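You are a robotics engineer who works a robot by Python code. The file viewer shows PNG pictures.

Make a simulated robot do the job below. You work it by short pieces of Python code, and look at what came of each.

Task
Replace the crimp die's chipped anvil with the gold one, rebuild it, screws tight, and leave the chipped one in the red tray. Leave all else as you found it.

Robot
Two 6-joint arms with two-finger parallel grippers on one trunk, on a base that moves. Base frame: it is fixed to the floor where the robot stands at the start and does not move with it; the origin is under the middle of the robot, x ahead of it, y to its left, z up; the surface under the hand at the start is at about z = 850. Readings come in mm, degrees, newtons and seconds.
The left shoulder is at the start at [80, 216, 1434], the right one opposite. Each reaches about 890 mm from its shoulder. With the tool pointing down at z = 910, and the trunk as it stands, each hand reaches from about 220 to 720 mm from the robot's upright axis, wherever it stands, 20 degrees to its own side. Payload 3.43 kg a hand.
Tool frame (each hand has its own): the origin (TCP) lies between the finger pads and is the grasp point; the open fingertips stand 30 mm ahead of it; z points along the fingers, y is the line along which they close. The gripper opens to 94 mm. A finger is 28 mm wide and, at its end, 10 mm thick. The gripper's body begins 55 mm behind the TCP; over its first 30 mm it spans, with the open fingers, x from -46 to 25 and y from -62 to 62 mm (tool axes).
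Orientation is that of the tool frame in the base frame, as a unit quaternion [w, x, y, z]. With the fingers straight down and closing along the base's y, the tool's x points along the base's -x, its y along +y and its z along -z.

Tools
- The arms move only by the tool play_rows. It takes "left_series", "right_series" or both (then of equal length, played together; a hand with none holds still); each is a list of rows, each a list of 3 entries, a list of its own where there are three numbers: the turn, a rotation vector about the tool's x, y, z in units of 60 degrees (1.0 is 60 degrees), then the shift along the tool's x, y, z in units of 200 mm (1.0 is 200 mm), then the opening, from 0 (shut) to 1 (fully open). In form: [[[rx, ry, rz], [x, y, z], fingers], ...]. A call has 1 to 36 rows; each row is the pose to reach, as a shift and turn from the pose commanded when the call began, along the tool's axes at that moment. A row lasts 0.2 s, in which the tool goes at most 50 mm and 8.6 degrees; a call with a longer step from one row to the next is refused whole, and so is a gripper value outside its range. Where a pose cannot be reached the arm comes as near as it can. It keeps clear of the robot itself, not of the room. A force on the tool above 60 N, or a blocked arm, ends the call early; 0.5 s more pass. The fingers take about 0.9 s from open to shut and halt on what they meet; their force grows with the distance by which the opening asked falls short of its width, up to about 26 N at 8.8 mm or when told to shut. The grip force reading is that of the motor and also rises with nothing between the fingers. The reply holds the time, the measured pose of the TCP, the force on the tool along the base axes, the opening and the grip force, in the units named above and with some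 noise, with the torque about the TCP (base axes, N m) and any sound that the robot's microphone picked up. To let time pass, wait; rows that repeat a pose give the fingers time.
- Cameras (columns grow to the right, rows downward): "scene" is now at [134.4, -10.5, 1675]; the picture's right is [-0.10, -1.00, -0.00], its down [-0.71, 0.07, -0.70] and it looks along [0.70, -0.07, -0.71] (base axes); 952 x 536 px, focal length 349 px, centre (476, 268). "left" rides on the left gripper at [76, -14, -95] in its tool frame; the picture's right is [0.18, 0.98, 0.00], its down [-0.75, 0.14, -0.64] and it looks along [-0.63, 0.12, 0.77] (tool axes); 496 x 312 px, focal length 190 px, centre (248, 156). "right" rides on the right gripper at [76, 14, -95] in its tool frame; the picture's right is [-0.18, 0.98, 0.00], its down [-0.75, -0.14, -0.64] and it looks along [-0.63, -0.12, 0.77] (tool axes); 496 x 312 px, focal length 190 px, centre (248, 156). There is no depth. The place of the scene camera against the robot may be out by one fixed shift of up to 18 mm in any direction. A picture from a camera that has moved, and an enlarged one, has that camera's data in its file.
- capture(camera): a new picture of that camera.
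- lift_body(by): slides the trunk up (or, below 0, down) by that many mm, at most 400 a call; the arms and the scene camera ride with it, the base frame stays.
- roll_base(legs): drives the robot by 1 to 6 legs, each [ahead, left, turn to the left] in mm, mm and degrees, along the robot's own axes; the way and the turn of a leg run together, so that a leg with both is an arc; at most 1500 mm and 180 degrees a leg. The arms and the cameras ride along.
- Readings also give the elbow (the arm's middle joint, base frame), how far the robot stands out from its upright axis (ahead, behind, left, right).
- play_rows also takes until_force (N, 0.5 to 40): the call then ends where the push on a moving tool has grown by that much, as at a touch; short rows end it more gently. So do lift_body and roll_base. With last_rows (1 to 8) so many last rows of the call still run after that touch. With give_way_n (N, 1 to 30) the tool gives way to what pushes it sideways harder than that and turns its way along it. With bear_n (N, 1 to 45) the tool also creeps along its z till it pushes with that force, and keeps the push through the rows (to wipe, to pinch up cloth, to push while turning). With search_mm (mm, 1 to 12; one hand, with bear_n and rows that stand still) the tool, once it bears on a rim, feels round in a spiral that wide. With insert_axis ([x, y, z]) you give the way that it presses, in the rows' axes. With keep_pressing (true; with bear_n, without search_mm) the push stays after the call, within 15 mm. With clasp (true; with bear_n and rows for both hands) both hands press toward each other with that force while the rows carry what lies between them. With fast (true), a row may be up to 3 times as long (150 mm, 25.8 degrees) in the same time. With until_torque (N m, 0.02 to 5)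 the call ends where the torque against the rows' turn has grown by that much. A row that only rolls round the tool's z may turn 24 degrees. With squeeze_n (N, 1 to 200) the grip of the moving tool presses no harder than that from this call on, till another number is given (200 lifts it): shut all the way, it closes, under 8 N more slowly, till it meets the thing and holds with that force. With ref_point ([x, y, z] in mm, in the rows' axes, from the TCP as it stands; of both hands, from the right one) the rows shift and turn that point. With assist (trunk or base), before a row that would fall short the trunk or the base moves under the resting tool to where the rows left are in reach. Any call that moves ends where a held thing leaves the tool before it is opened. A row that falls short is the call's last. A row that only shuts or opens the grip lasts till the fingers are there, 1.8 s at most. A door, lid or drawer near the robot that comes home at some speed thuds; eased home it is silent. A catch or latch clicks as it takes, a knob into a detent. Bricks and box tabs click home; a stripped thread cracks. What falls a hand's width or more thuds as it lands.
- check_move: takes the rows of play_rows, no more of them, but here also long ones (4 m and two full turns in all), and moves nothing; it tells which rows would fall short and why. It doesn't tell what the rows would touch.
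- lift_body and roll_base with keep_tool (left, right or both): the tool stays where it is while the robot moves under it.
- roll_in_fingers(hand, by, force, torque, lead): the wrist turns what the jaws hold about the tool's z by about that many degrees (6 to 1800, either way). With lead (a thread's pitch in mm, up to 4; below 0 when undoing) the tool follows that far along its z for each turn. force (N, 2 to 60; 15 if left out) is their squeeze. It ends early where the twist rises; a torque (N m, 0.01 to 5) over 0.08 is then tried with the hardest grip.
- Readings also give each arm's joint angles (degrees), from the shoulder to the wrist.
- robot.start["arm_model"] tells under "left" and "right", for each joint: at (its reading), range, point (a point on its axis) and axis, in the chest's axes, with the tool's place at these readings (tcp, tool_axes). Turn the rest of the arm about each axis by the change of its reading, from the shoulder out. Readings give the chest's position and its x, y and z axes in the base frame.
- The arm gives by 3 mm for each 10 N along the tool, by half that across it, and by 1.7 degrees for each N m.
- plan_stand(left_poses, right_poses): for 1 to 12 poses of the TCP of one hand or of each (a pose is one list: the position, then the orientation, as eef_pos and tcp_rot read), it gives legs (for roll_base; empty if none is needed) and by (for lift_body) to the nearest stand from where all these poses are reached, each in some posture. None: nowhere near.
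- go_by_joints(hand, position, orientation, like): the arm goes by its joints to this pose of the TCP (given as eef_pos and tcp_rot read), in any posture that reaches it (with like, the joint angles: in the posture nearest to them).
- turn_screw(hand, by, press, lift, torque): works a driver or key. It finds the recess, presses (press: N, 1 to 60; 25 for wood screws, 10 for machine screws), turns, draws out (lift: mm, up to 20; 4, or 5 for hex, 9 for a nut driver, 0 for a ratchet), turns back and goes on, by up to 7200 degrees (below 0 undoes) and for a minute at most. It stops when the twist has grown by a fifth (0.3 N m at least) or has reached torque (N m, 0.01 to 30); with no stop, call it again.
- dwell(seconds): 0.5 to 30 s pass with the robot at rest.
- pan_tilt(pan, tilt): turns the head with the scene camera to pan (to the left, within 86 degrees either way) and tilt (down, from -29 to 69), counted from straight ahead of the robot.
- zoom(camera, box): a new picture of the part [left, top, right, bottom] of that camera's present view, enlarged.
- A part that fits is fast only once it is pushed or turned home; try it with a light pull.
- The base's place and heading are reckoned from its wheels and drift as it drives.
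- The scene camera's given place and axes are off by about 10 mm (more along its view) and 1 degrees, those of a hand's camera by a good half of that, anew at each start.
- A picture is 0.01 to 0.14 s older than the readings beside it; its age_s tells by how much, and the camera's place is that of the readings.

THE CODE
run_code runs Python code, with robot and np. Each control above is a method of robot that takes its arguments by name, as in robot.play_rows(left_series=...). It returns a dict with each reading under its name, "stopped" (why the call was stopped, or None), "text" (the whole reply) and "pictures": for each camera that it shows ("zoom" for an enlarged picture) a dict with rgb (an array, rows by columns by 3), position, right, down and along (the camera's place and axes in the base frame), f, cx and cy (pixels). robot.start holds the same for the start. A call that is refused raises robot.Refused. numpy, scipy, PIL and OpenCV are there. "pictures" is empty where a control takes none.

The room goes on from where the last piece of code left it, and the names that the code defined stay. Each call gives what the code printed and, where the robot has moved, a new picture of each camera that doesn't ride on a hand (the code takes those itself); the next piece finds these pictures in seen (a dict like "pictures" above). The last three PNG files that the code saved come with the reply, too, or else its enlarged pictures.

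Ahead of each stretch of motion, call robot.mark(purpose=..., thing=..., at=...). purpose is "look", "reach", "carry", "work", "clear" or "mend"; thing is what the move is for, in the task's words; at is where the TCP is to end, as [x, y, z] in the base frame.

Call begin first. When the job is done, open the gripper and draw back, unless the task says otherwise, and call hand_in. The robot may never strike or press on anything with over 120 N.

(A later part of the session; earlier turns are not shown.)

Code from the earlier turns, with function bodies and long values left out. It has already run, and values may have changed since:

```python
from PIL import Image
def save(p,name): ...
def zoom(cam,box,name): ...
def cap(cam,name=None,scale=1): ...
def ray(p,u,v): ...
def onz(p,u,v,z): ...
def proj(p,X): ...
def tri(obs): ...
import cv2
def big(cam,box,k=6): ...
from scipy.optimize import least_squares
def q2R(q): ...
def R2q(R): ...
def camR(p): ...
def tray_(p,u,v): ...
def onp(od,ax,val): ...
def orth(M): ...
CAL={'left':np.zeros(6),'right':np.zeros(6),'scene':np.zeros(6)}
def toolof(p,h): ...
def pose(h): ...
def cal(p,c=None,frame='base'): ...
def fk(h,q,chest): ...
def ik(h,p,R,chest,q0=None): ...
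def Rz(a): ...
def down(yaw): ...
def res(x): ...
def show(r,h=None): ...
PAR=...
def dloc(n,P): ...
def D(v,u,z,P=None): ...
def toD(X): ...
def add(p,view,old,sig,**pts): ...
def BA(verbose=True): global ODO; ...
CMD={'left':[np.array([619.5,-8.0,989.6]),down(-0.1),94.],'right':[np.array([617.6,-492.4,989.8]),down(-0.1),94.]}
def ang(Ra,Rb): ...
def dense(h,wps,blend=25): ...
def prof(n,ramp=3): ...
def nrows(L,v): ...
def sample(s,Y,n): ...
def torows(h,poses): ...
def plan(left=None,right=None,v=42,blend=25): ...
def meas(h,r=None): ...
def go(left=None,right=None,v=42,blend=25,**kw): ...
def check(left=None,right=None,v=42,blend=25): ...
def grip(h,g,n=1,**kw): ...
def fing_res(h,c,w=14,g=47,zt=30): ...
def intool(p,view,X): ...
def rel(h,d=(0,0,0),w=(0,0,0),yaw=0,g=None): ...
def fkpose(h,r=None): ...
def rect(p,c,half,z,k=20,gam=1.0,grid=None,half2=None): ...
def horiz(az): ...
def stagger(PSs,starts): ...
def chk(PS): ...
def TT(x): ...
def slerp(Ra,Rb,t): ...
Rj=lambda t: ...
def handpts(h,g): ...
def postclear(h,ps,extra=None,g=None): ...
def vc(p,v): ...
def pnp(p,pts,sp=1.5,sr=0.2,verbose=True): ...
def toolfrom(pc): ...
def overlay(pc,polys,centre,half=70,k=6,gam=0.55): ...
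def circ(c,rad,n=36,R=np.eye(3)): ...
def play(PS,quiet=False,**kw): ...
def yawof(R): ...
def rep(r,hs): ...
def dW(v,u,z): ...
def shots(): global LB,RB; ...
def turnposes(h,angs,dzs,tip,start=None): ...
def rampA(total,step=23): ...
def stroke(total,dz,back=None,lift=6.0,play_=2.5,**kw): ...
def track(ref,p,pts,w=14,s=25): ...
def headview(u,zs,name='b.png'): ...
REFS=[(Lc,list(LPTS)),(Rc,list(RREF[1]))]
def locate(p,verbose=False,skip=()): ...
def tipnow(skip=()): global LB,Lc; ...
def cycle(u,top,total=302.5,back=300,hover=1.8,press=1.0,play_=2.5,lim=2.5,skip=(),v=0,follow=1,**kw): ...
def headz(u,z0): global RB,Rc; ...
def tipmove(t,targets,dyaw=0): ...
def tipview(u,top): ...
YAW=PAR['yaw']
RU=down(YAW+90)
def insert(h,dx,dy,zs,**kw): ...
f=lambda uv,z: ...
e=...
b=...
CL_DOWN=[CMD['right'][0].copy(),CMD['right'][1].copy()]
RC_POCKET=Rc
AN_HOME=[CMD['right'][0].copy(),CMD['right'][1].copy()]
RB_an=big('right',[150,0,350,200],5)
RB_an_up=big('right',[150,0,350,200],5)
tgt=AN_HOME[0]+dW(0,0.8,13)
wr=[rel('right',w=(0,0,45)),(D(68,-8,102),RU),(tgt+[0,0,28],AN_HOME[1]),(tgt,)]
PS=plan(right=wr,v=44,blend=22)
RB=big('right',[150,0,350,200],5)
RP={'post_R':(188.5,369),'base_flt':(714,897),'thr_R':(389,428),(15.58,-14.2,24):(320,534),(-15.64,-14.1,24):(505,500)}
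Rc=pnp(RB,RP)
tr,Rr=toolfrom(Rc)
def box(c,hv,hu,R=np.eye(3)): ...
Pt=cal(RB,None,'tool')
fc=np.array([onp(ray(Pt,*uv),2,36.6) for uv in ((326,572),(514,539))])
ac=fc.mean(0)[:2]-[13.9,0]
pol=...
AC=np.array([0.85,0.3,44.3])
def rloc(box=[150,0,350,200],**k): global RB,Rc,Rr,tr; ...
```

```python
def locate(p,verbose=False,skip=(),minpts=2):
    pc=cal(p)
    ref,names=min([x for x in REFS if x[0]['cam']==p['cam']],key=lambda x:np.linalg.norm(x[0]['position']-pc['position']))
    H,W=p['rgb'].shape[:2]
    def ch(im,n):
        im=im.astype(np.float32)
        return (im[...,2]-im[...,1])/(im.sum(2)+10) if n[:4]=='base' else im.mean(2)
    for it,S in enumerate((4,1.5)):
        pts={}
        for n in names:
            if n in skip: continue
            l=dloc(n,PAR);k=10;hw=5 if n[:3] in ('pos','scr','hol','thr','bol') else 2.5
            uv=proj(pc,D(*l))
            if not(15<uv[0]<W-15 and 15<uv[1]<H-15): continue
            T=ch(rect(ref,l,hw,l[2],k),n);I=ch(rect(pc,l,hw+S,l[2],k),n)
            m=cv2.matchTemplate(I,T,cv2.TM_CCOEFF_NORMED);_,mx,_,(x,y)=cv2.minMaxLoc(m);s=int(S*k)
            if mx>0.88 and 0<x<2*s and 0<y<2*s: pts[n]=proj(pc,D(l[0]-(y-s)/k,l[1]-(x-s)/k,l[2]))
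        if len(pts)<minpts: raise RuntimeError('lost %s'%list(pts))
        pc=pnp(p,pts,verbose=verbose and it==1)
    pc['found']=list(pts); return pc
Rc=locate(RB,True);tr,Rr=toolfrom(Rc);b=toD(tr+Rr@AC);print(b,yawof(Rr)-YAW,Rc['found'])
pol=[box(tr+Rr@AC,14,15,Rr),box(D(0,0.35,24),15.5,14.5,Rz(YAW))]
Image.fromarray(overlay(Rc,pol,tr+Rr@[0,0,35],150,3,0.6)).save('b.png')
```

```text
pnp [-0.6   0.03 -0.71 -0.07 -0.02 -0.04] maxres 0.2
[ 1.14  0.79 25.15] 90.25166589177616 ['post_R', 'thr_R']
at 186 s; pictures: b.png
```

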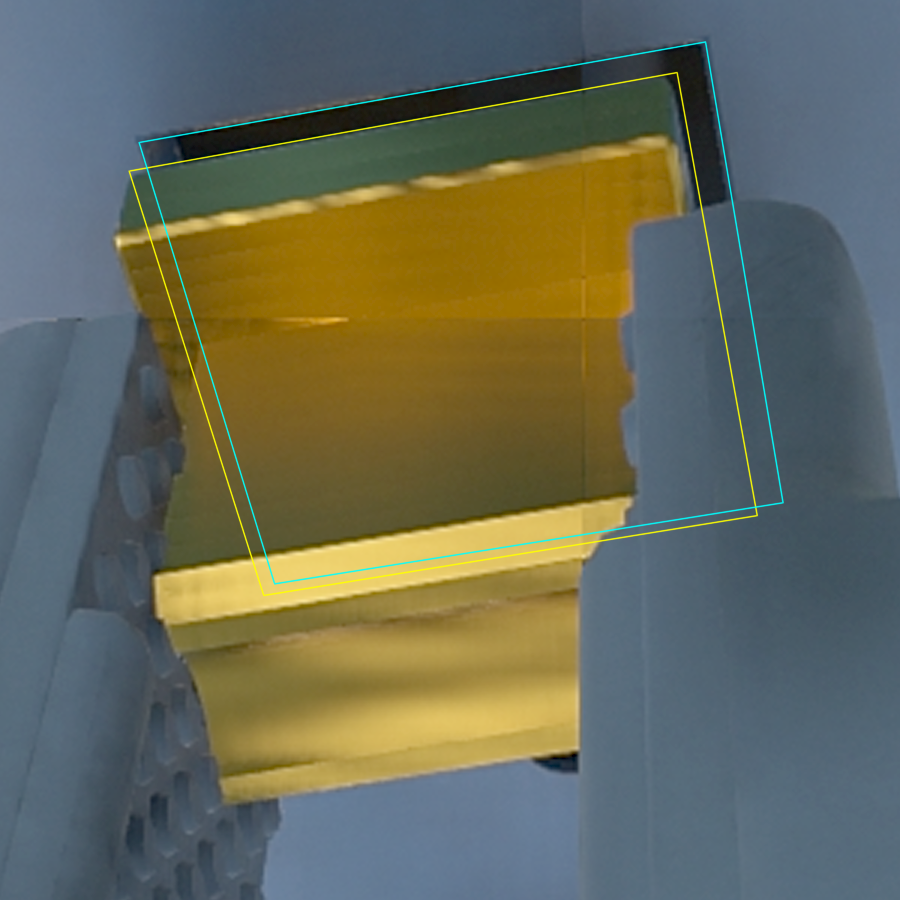

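```python
r=play({'right':[rel('right',w=dW(-0.8,-0.45,-z),yaw=-0.15) for z in (0.3,1.0,2.0,3.2,4.6,6.2,7.8,9.2,10.4,11.6,12.6)]},until_force=5)
rloc();print(toD(tr+Rr@AC),yawof(Rr)-YAW,Rc['found'])
pol=[box(tr+Rr@AC,14,15,Rr),box(D(0,0.35,24),15.5,14.5,Rz(YAW))]
Image.fromarray(overlay(Rc,pol,tr+Rr@[0,0,35],150,3,0.6)).save('b.png')
```

```text
t 188.6 | stop: stopped in row 9 (right hand): the force on the tool changed by as much as was asked; the commanded pose now lies on the row's line, as far 
  right cmd [-0.56 -0.33 60.63] meas [-0.27 -0.4  61.12] yaw 68.9/69.0 tilt [-0.15 -0.11] F [-1.11  0.1   0.4 ] M [0.   0.08 0.  ] w 23.3 g 25.7 j7 -69.0
[-0.19 -0.4  17.65] 90.2001264043993 ['post_R', 'thr_R']
at 189 s; pictures: scene, b.png
```

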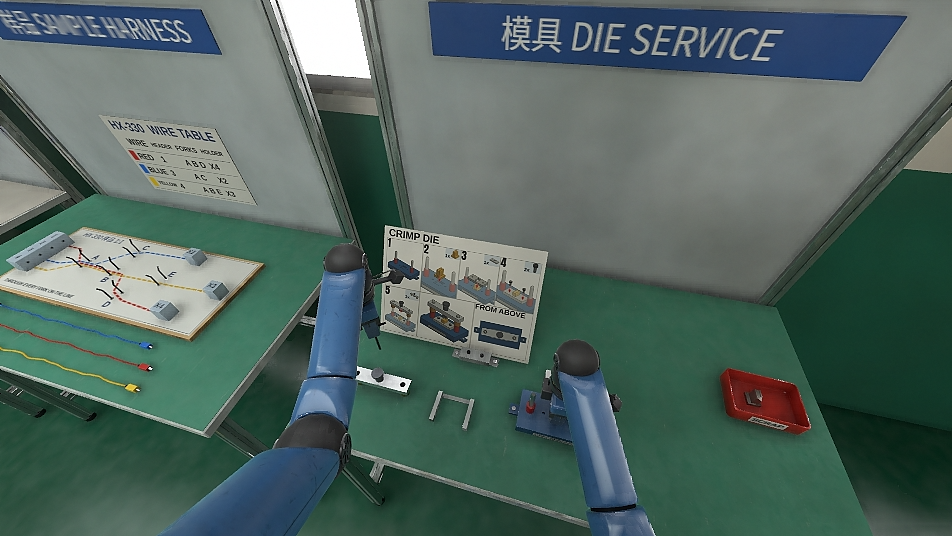

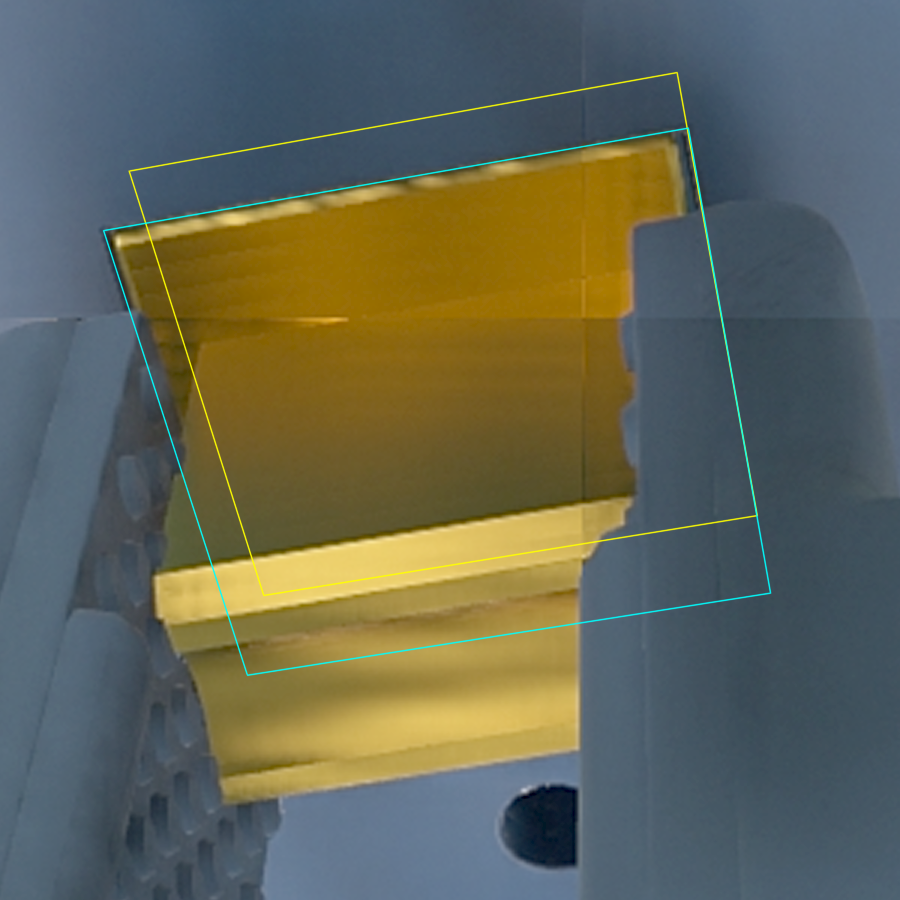

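```python
robot.mark(purpose='clear',thing='gold anvil',at=(CMD['right'][0]+[0,0,35]).tolist())
r=grip('right',42,quiet=True)
rloc();print(toD(tr))
pol=[box(D(0,0,48),12,5.4,Rz(YAW)),box(D(0,0.35,24),15.5,14.5,Rz(YAW))]
Image.fromarray(np.hstack([overlay(p,pol,D(0,0,32),150,2,0.6) for p in (Rc,RC_POCKET)])).save('b.png')
wr=[rel('right',w=(0,0,36),g=50),(CL_DOWN[0]+[0,0,58],CL_DOWN[1],54),(CL_DOWN[0]+[0,0,12],)]
PS=plan(right=wr,v=40,blend=20);print(postclear('right',PS['right']))
robot.mark(purpose='reach',thing='clamp plate',at=CL_DOWN[0].tolist())
if chk(PS): r=play(PS)
RB=big('right',[150,0,350,200],5);save(RB,'a.png')
```

```text
[ 1.71  1.08 61.35]
18.0
8 rows: every row is in reach
t 191.4 | stop: 
  right cmd [98.   -8.   42.83] meas [100.4   -7.84  43.3 ] yaw 68.8/69.0 tilt [-0.21 -0.07] F [ 0.52 -0.23  0.9 ] M [ 0.03  0.   -0.03] w 52.0 g 0.1 j7 -74.7
at 191 s; pictures: scene, b.png, a.png
```

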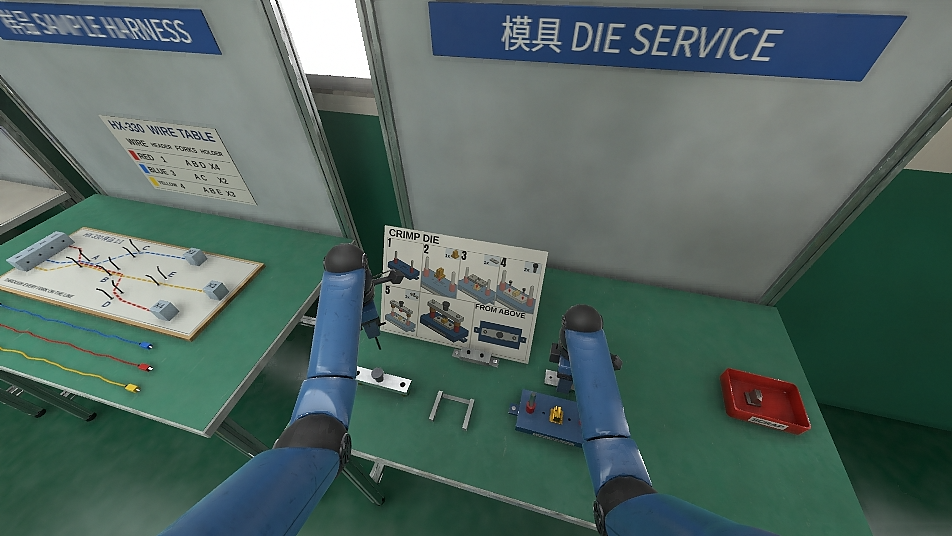

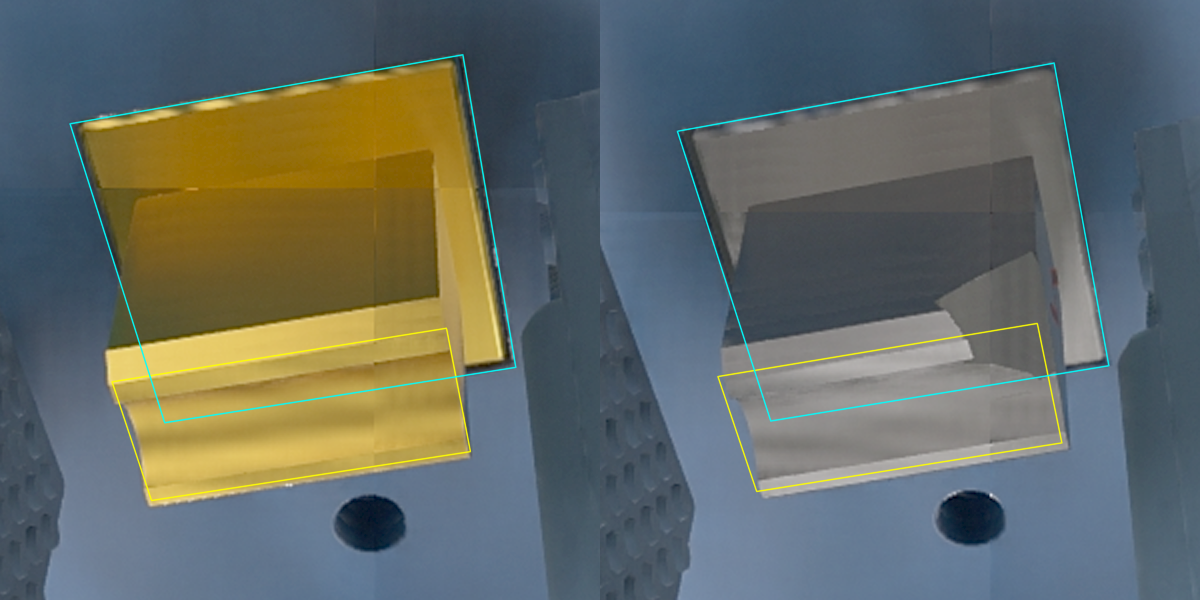

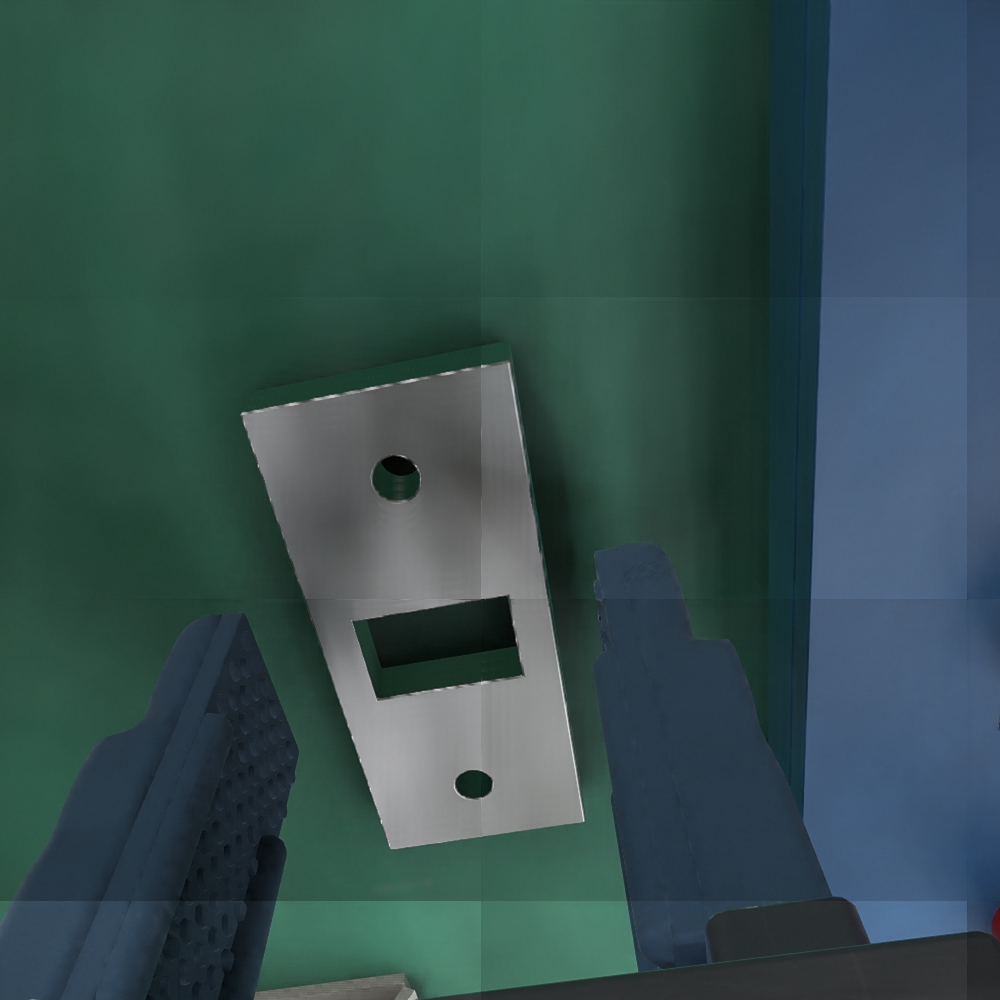

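```python
Pt=cal(RB,None,'tool')
zc=min(np.arange(30,38,0.1),key=lambda z:abs(np.linalg.norm(onp(ray(Pt,395.5,478.5),2,z)-onp(ray(Pt,473.5,784.5),2,z))-58))
c=(onp(ray(Pt,395.5,478.5),2,zc)+onp(ray(Pt,473.5,784.5),2,zc))/2;print(c)
r=go(right=[rel('right',(c[0]*0.5,c[1]*0.5,min(zc-22.2,11.5)),g=47)],v=8)
if not r['stopped']: r=grip('right',0)
if 36<r['right_grip_width']<39:
    tgt=D(-1.2,-0.4,84)
    wr=[rel('right',w=(0,0,62)),(tgt+[0,0,16],RU),(tgt,)]
    PS=plan(right=wr,v=34,blend=20)
    robot.mark(purpose='carry',thing='clamp plate',at=D(0,0,56).tolist())
    if chk(PS): r=play(PS)
RB=big('right',[150,0,350,200],5);save(RB,'a.png')
```

```text
[-0.93  0.2  34.5 ]
t 192.4 | stop: 
  right cmd [97.9  -7.54 31.33] meas [100.09  -8.38  33.46] yaw 68.8/68.6 tilt [-0.19 -0.19] F [-0.52  0.23  0.7 ] M [-0.   -0.02 -0.03] w 46.9 g 0.1 j7 -74.3
t 193.6 | stop: 
  right cmd [97.9  -7.54 31.33] meas [99.97 -8.41 32.99] yaw 68.8/68.6 tilt [-0.28 -0.17] F [0.03 0.76 0.3 ] M [-0.01  0.02 -0.01] w 37.7 g 26.2 j7 -74.3
  extra: ['left_mean force: [-0.16, -0.01, 0.06]', 'right_mean force: [-0.22, 0.24, -0.1]']
9 rows: every row is in reach
t 195.7 | stop: 
  right cmd [-1.2 -0.4 84. ] meas [ 0.96 -0.92 85.32] yaw 68.8/68.7 tilt [-0.29 -0.18] F [ 0.47  0.18 -1.8 ] M [ 0.   -0.01  0.05] w 37.7 g 26.0 j7 -68.8
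at 196 s; pictures: scene, a.png
```

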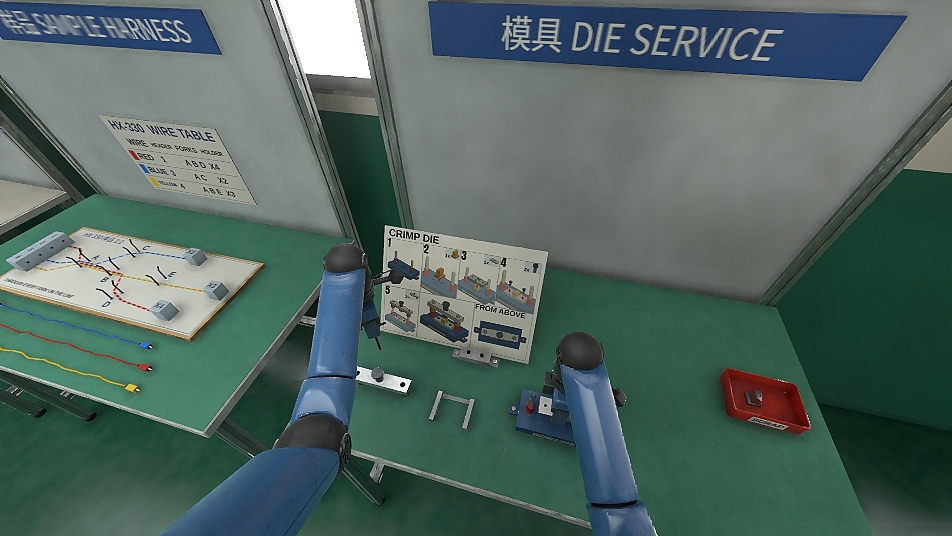

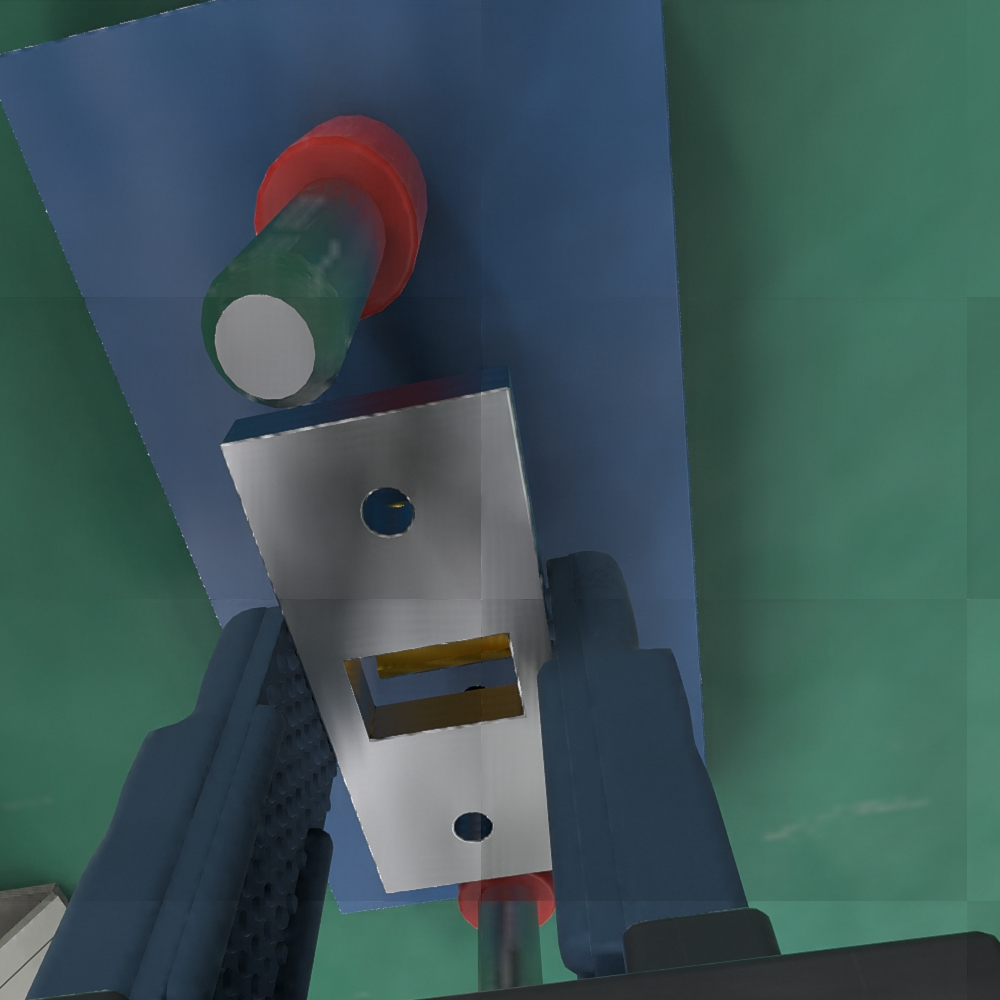

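```python
Pt=cal(RB,None,'tool');hR=(387.5,511.5);hL=(473,827)
zc=min(np.arange(19,27,0.1),key=lambda z:abs(np.linalg.norm(onp(ray(Pt,*hR),2,z)-onp(ray(Pt,*hL),2,z))-58))
HR_,HL_=onp(ray(Pt,*hR),2,zc),onp(ray(Pt,*hL),2,zc);print(HR_,HL_)
RP={'post_R':(265,347),'base_blt':(341,914)}
Rc=pnp(RB,RP);REFS.append((Rc,list(RP)));tr,Rr=toolfrom(Rc)
def plate():
    a,b=toD(tr+Rr@HR_),toD(tr+Rr@HL_);c=(a+b)/2;y=np.degrees(np.arctan2(-(b[0]-a[0]),b[1]-a[1]));print('plate top',c,'yaw %.2f'%y);return c,y
c,y=plate()
assert np.hypot(*c[:2])<2.5
ex,ey=-0.75*c[0],0.75*(0.15-c[1]);h0=c[2]-10-48
r=play({'right':[rel('right',w=dW(ex,ey,-z),yaw=-y) for z in (h0-2.5,h0-1,h0+0.5,h0+2,h0+4,h0+7,h0+11,h0+15,h0+19,h0+21.5)]},until_force=5)
RB=big('right',[150,0,350,200],5);save(RB,'a.png')
```

```text
[28.2   0.01 22.9 ] [-29.82   0.16  22.9 ]
pnp [-0.21 -0.92 -0.33 -0.01 -0.   -0.06] maxres 0.1
plate top [ 0.76  0.32 62.51] yaw 0.11
t 197.2 | stop: stopped in row 5 (right hand): the force on the tool changed by as much as was asked; the commanded pose now lies on the row's line, as far 
  right cmd [-1.77 -0.53 81.61] meas [ 1.13  0.37 82.09] yaw 68.7/68.7 tilt [-0.25 -0.21] F [ 0.79 -0.66 -2.3 ] M [-0.    0.03 -0.01] w 37.7 g 25.6 j7 -68.6
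at 197 s; pictures: scene, a.png
```

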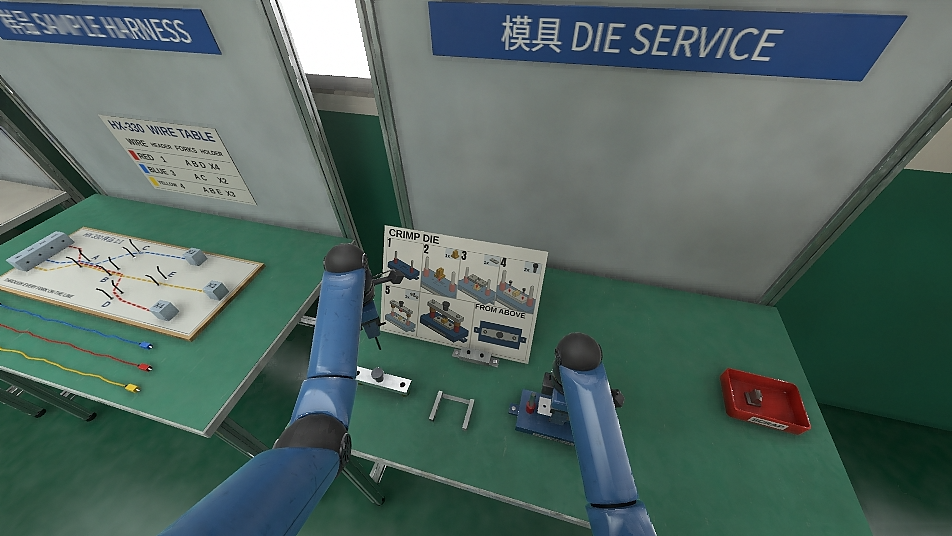

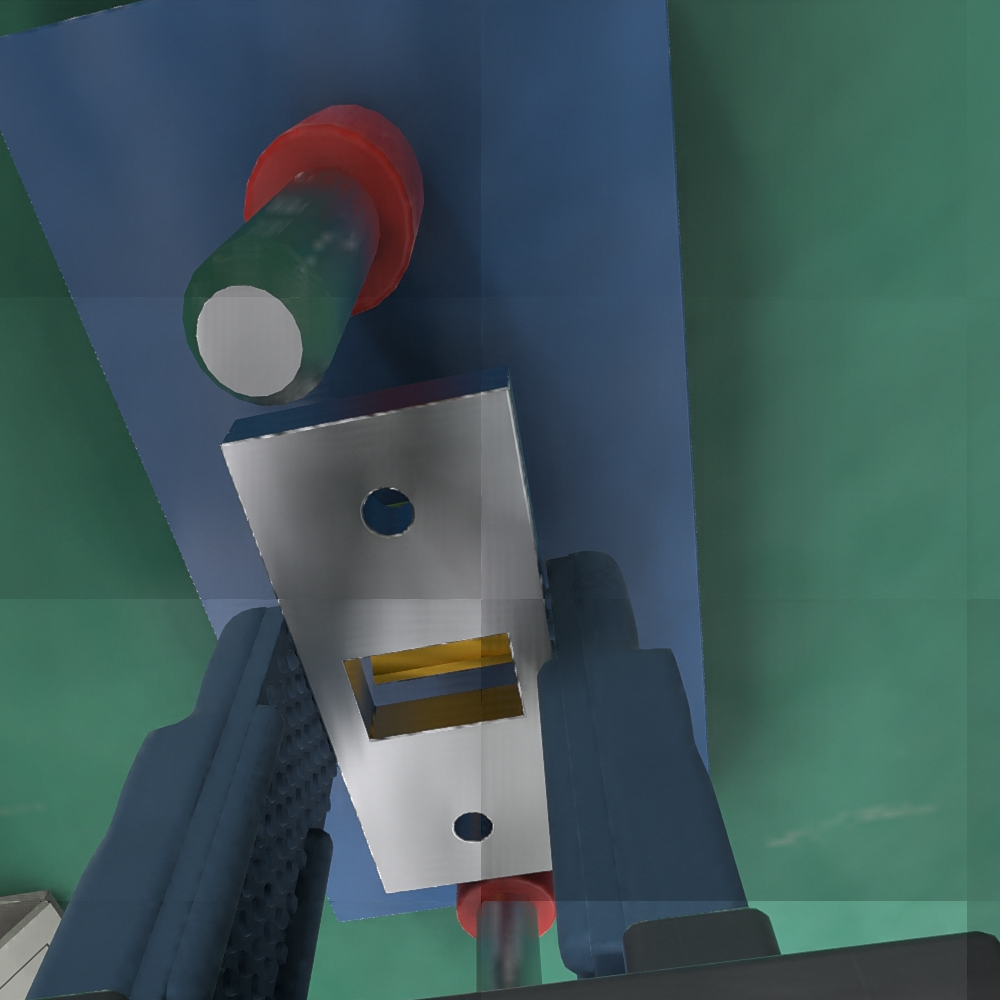

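```python
Rc=pnp(RB,{'post_R':(249,341),'base_blt':(338,922)});tr,Rr=toolfrom(Rc);c,y=plate()
C_=(HR_+HL_)/2
pol=[box(D(0.2,0.2,48),12,5.4,Rz(YAW)),box(tr+Rr@C_,7.75,12.75,Rr),box(tr+Rr@(C_+[0,0,10]),7.75,12.75,Rr)]
Image.fromarray(overlay(Rc,pol,tr+Rr@C_,115,4,0.7)).save('b.png')
```

```text
pnp [-0.54 -0.3   0.02  0.    0.01 -0.  ] maxres 0.0
plate top [ 0.74  1.72 58.7 ] yaw 0.10
at 197 s; pictures: b.png
```

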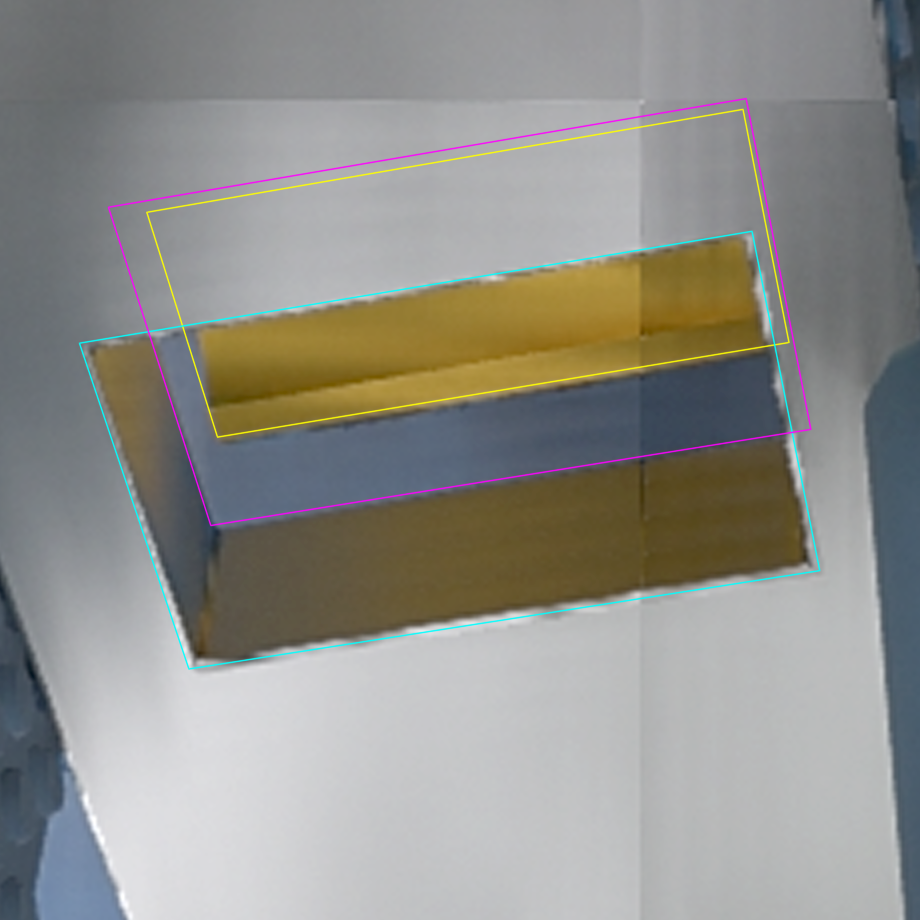

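```python
r=play({'right':[rel('right',w=dW(-0.8,-1.1,-z)) for z in (-0.2,0.8,2,3.5,5.5,8,12,16,20,22.5)]},until_force=6)
RB=big('right',[150,0,350,200],5);save(RB,'a.png')
Rc=locate(RB,True,minpts=1);tr,Rr=toolfrom(Rc);c,y=plate();print(Rc['found'])
```

```text
t 199.7 | stop: 
  right cmd [-2.57 -1.63 59.11] meas [-1.48 -0.75 59.65] yaw 68.7/68.7 tilt [-0.13 -0.22] F [ 2.38  0.5  -0.8 ] M [ 0.03 -0.06 -0.03] w 37.7 g 25.8 j7 -68.7
pnp [ 0.11 -0.18 -0.04  0.    0.    0.  ] maxres 0.0
plate top [-1.29  0.03 36.89] yaw 0.05
['post_R']
at 200 s; pictures: scene, a.png
```

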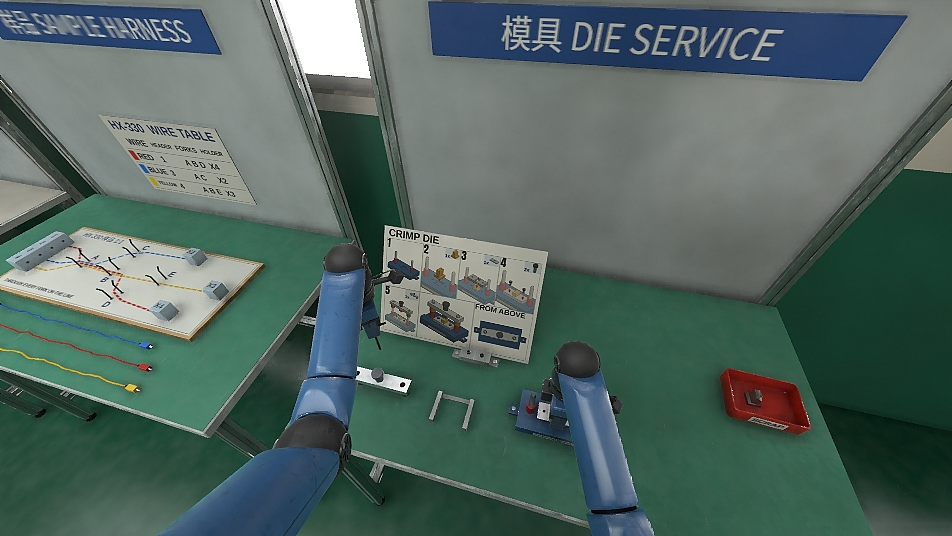

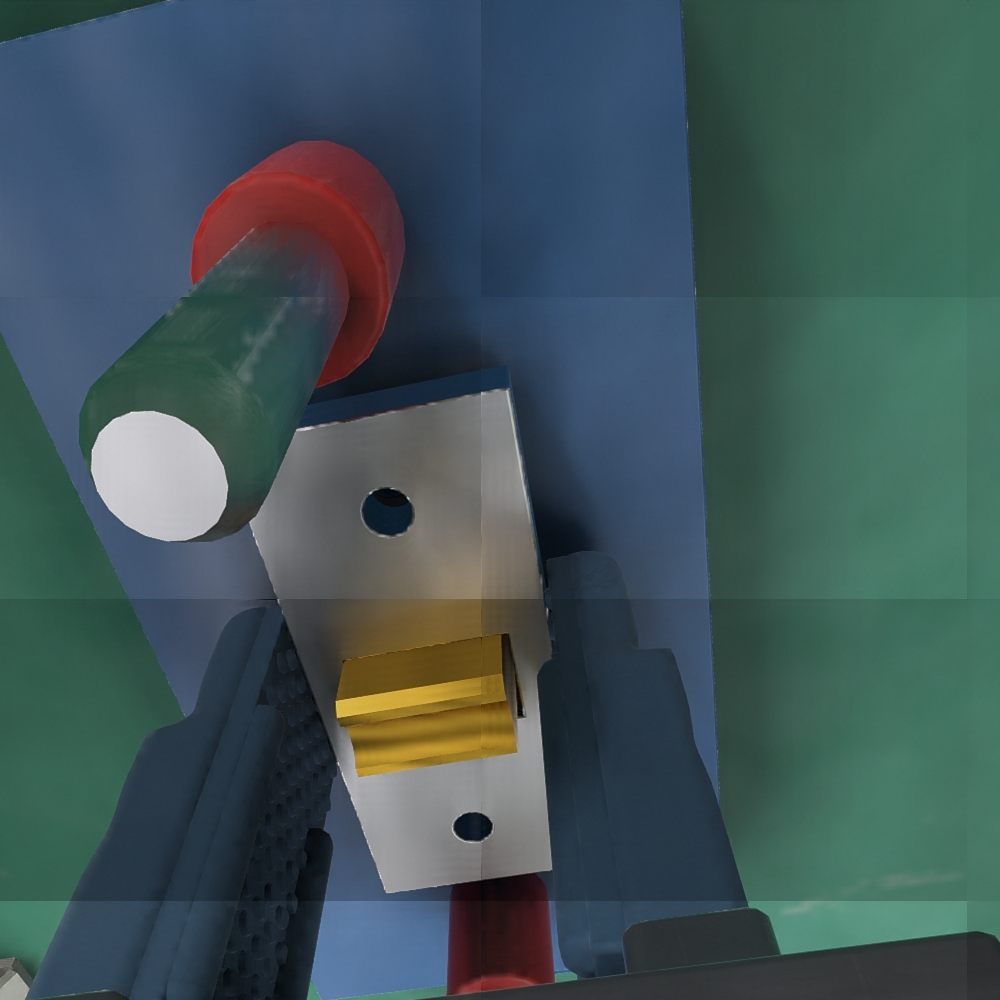

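```python
def edgefit(p,pc0,pts,verbose=False):
    """camera pose from the base's blue/green top edges plus given points"""
    im=cv2.GaussianBlur(p['rgb'].astype(np.float32),(0,0),0.8);Cc=(im[...,2]-im[...,1])/(im.sum(2)+10);H,W=Cc.shape;E=[]
    cs=[(-45,-85),(-45,85),(45,85),(45,-85)]
    for a,b in zip(cs,cs[1:]+cs[:1]):
        A,B=D(*a,24),D(*b,24)
        for t in np.linspace(0.02,0.98,50):
            X=A+(B-A)*t;q=proj(pc0,X);d=proj(pc0,X+(B-A)*0.01)-q;d/=np.linalg.norm(d);n=np.array([d[1],-d[0]])
            if n@(proj(pc0,X+(D(0,0,24)-X)*0.02)-q)>0:n=-n
            if not(14<q[0]<W-14 and 14<q[1]<H-14):continue
            s=np.arange(-12,12.1,0.25);S=q+s[:,None]*n-0.5
            v=cv2.remap(Cc,S[None,:,0].astype(np.float32),S[None,:,1].astype(np.float32),cv2.INTER_LINEAR)[0]
            if v[:12].min()>0.07 and v[-12:].max()<-0.04:
                m=(v[:12].mean()+v[-12:].mean())/2;E.append((X,q+s[np.argmax(v<m)]*n,n))
    XE=np.array([e[0] for e in E]);QE=np.array([e[1] for e in E]);NE=np.array([e[2] for e in E])
    X=np.array([D(*dloc(n,PAR)) for n in pts]);U=np.array(list(pts.values()))
    def f(x):
        pc=cal(p,CAL[p['cam']]+x);return np.r_[((proj(pc,XE)-QE)*NE).sum(1)/2,(proj(pc,X)-U).ravel(),x[:3]/1.5,x[3:]/0.15]
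    s=least_squares(f,np.zeros(6),loss='soft_l1',f_scale=0.5)
    if verbose:print('edges',len(E),s.x,np.median(np.abs(s.fun[:len(E)]))*2)
    return cal(p,CAL[p['cam']]+s.x)
def raw(pc,src): return src
Ra=edgefit(RB_an_up,cal(RB_an_up),{'post_R':(228.5,363)},True);print('thread R by edges',toD(onz(Ra,403,424.5,PAR['z0']+24)))
Ra=edgefit(RB_an,cal(RB_an),{'post_R':(174,458)},True);print('thread R by edges',toD(onz(Ra,392,468,PAR['z0']+24)))
Rc=edgefit(RB,Rc,{'post_R':(159.5,476)},True);tr,Rr=toolfrom(Rc);c,y=plate();REFS.append((Rc,['post_R']))
def rloc2():
    global RB,Rc,tr,Rr
    RB=big('right',[120,0,350,200],5);Rc=locate(RB,minpts=1);Rc=edgefit(RB,Rc,{n:proj(Rc,D(*dloc(n,PAR))) for n in Rc['found']},True);tr,Rr=toolfrom(Rc)
r=play({'right':[rel('right',w=dW(1.3,0,-z)) for z in (1,2,3,4,5,6)]},until_force=3)
rloc2();c,y=plate();save(RB,'a.png')
```

```text
edges 83 [-0.7  -0.14  0.16  0.1   0.06 -0.03] 0.14063998138497597
thread R by edges [ -0.12 -28.91  24.  ]
edges 53 [-1.44 -0.71  0.57  0.07  0.05 -0.12] 0.12787814811825016
thread R by edges [  0.09 -28.94  24.  ]
edges 47 [-0.02 -0.26  0.4   0.11  0.02  0.07] 0.08729029571095759
plate top [-0.89  0.1  36.47] yaw -0.02
t 201.0 | stop: stopped in row 4 (right hand): the force on the tool changed by as much as was asked; the commanded pose now lies on the row's line, as far 
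  right cmd [-1.27 -1.63 57.11] meas [ 0.64 -1.61 57.6 ] yaw 68.7/68.6 tilt [-0.33 -0.23] F [-1.4  -0.54 -1.9 ] M [-0.02  0.05  0.  ] w 37.7 g 26.4 j7 -68.9
edges 76 [-1.32 -0.28  0.1   0.06 -0.01  0.01] 0.14488540359778437
plate top [ 0.79 -0.08 34.48] yaw -0.01
at 201 s; pictures: scene, a.png
```

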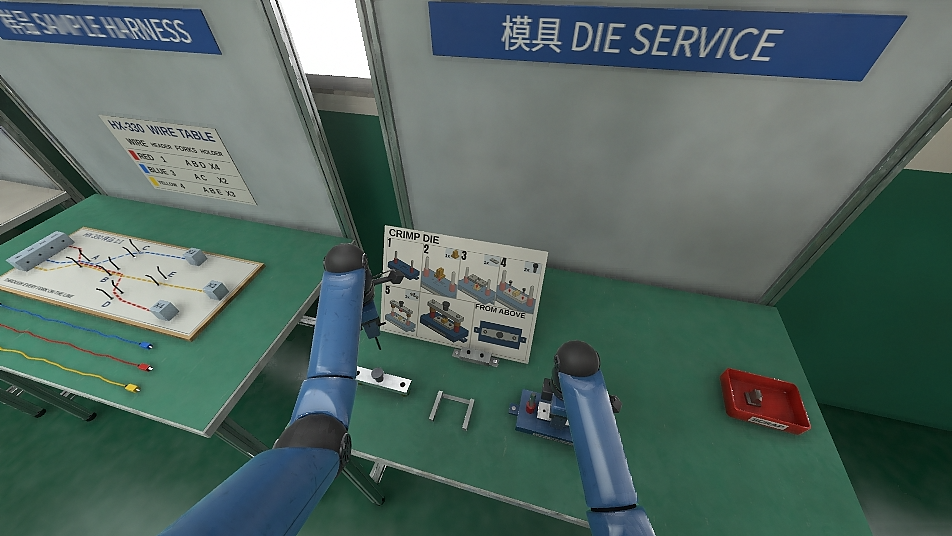

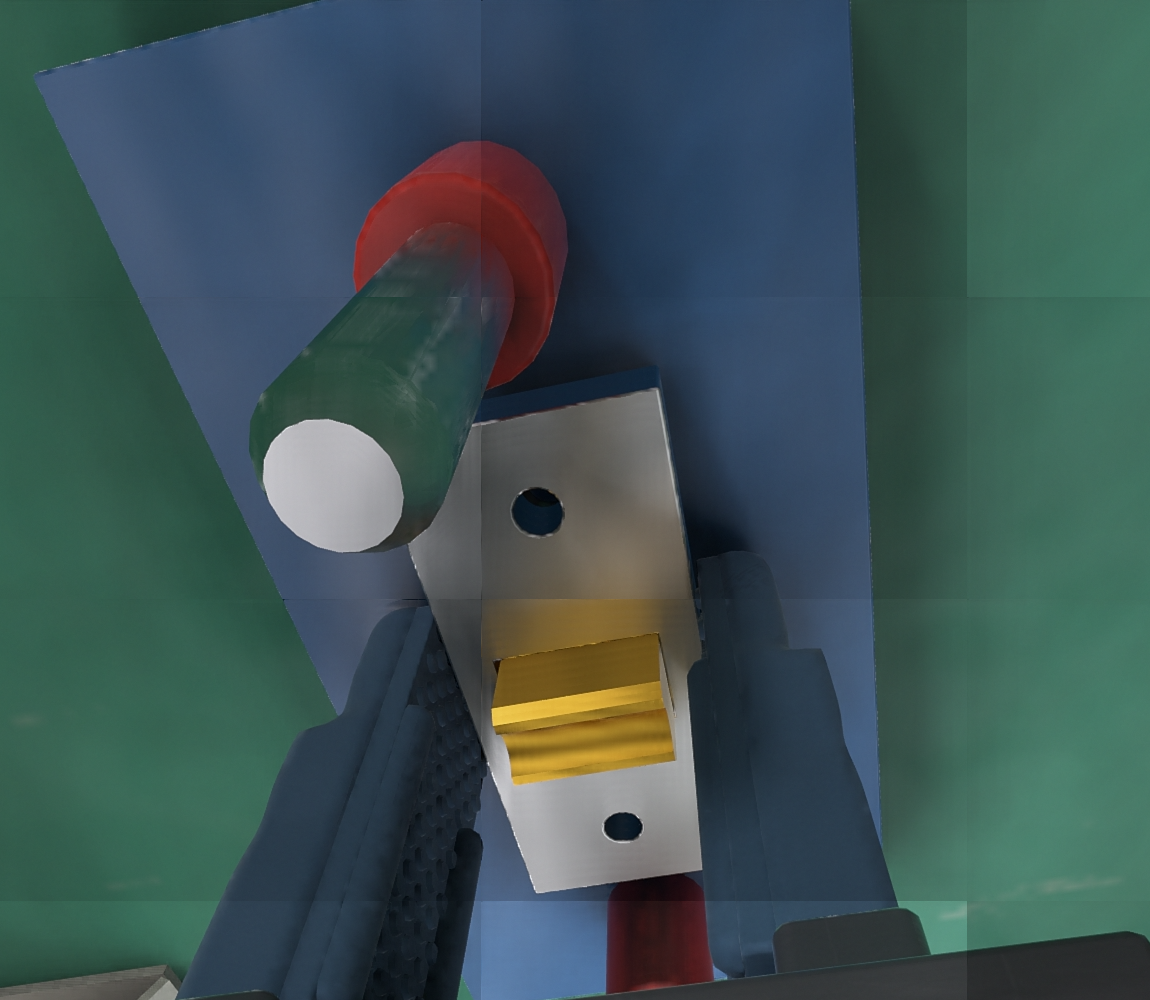

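```python
r=play({'right':[rel('right',w=dW(-0.8,0.05,-0.3)),rel('right',w=dW(-0.8,0.05,-1.8))]})
rloc2();c,y=plate();save(RB,'a.png')
```

```text
t 201.6 | stop: 
  right cmd [-2.07 -1.58 55.31] meas [ 0.4  -0.43 57.36] yaw 68.7/68.7 tilt [-0.15 -0.24] F [0.27 0.96 3.3 ] M [-0.09 -0.04  0.02] w 37.8 g 25.7 j7 -68.7
edges 72 [-0.82 -0.52 -0.35 -0.   -0.01  0.11] 0.13638474163067776
plate top [ 0.1   0.45 34.42] yaw -0.02
at 202 s; pictures: scene, a.png
```

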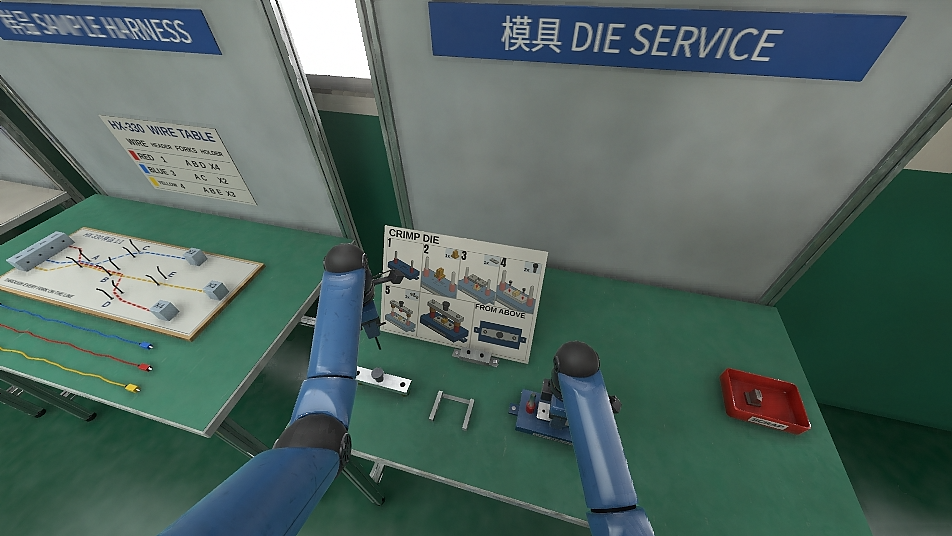

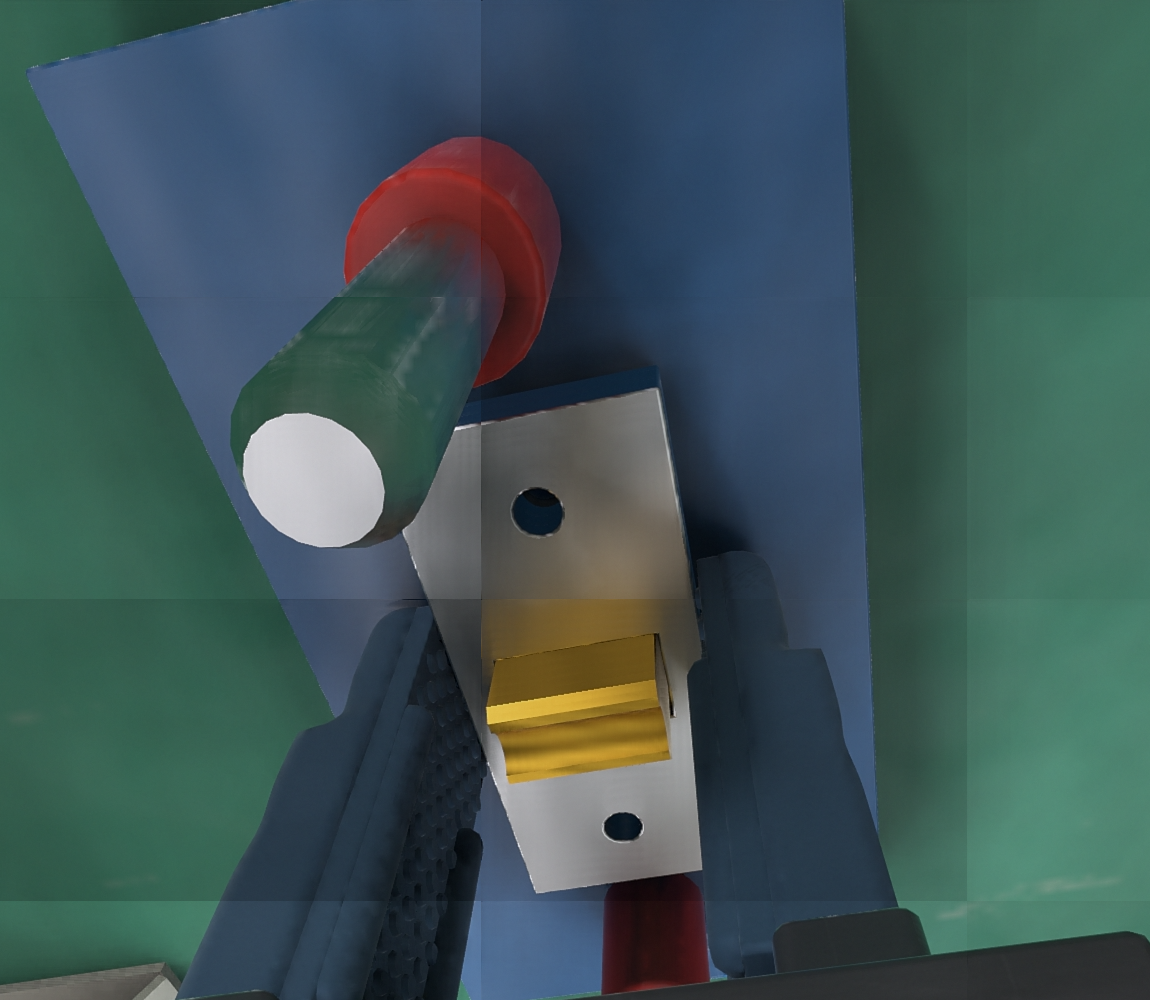

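```python
def holes(): 
    a=np.array([toD(onz(Rc,u+150,v,PAR['z0']+34)) for u,v in (hR,hL)]);print('holes',a[:,:2].ravel());return a.mean(0)[:2]
e=holes()
r=play({'right':[rel('right',w=dW(-e[0],-e[1],0))]})
rloc2();e=holes();save(RB,'a.png')
```

```text
holes [  0.18 -28.36   0.16  29.74]
t 201.9 | stop: 
  right cmd [-2.25 -2.27 55.31] meas [ 0.39 -0.41 57.34] yaw 68.7/68.7 tilt [-0.1  -0.29] F [ 0.17 -0.15  2.5 ] M [ 0.12  0.08 -0.01] w 37.8 g 25.6 j7 -68.7
edges 77 [-0.68 -0.55 -0.33 -0.03 -0.05  0.09] 0.13845882861613068
holes [  0.13 -28.37   0.09  29.72]
at 202 s; pictures: scene, a.png
```

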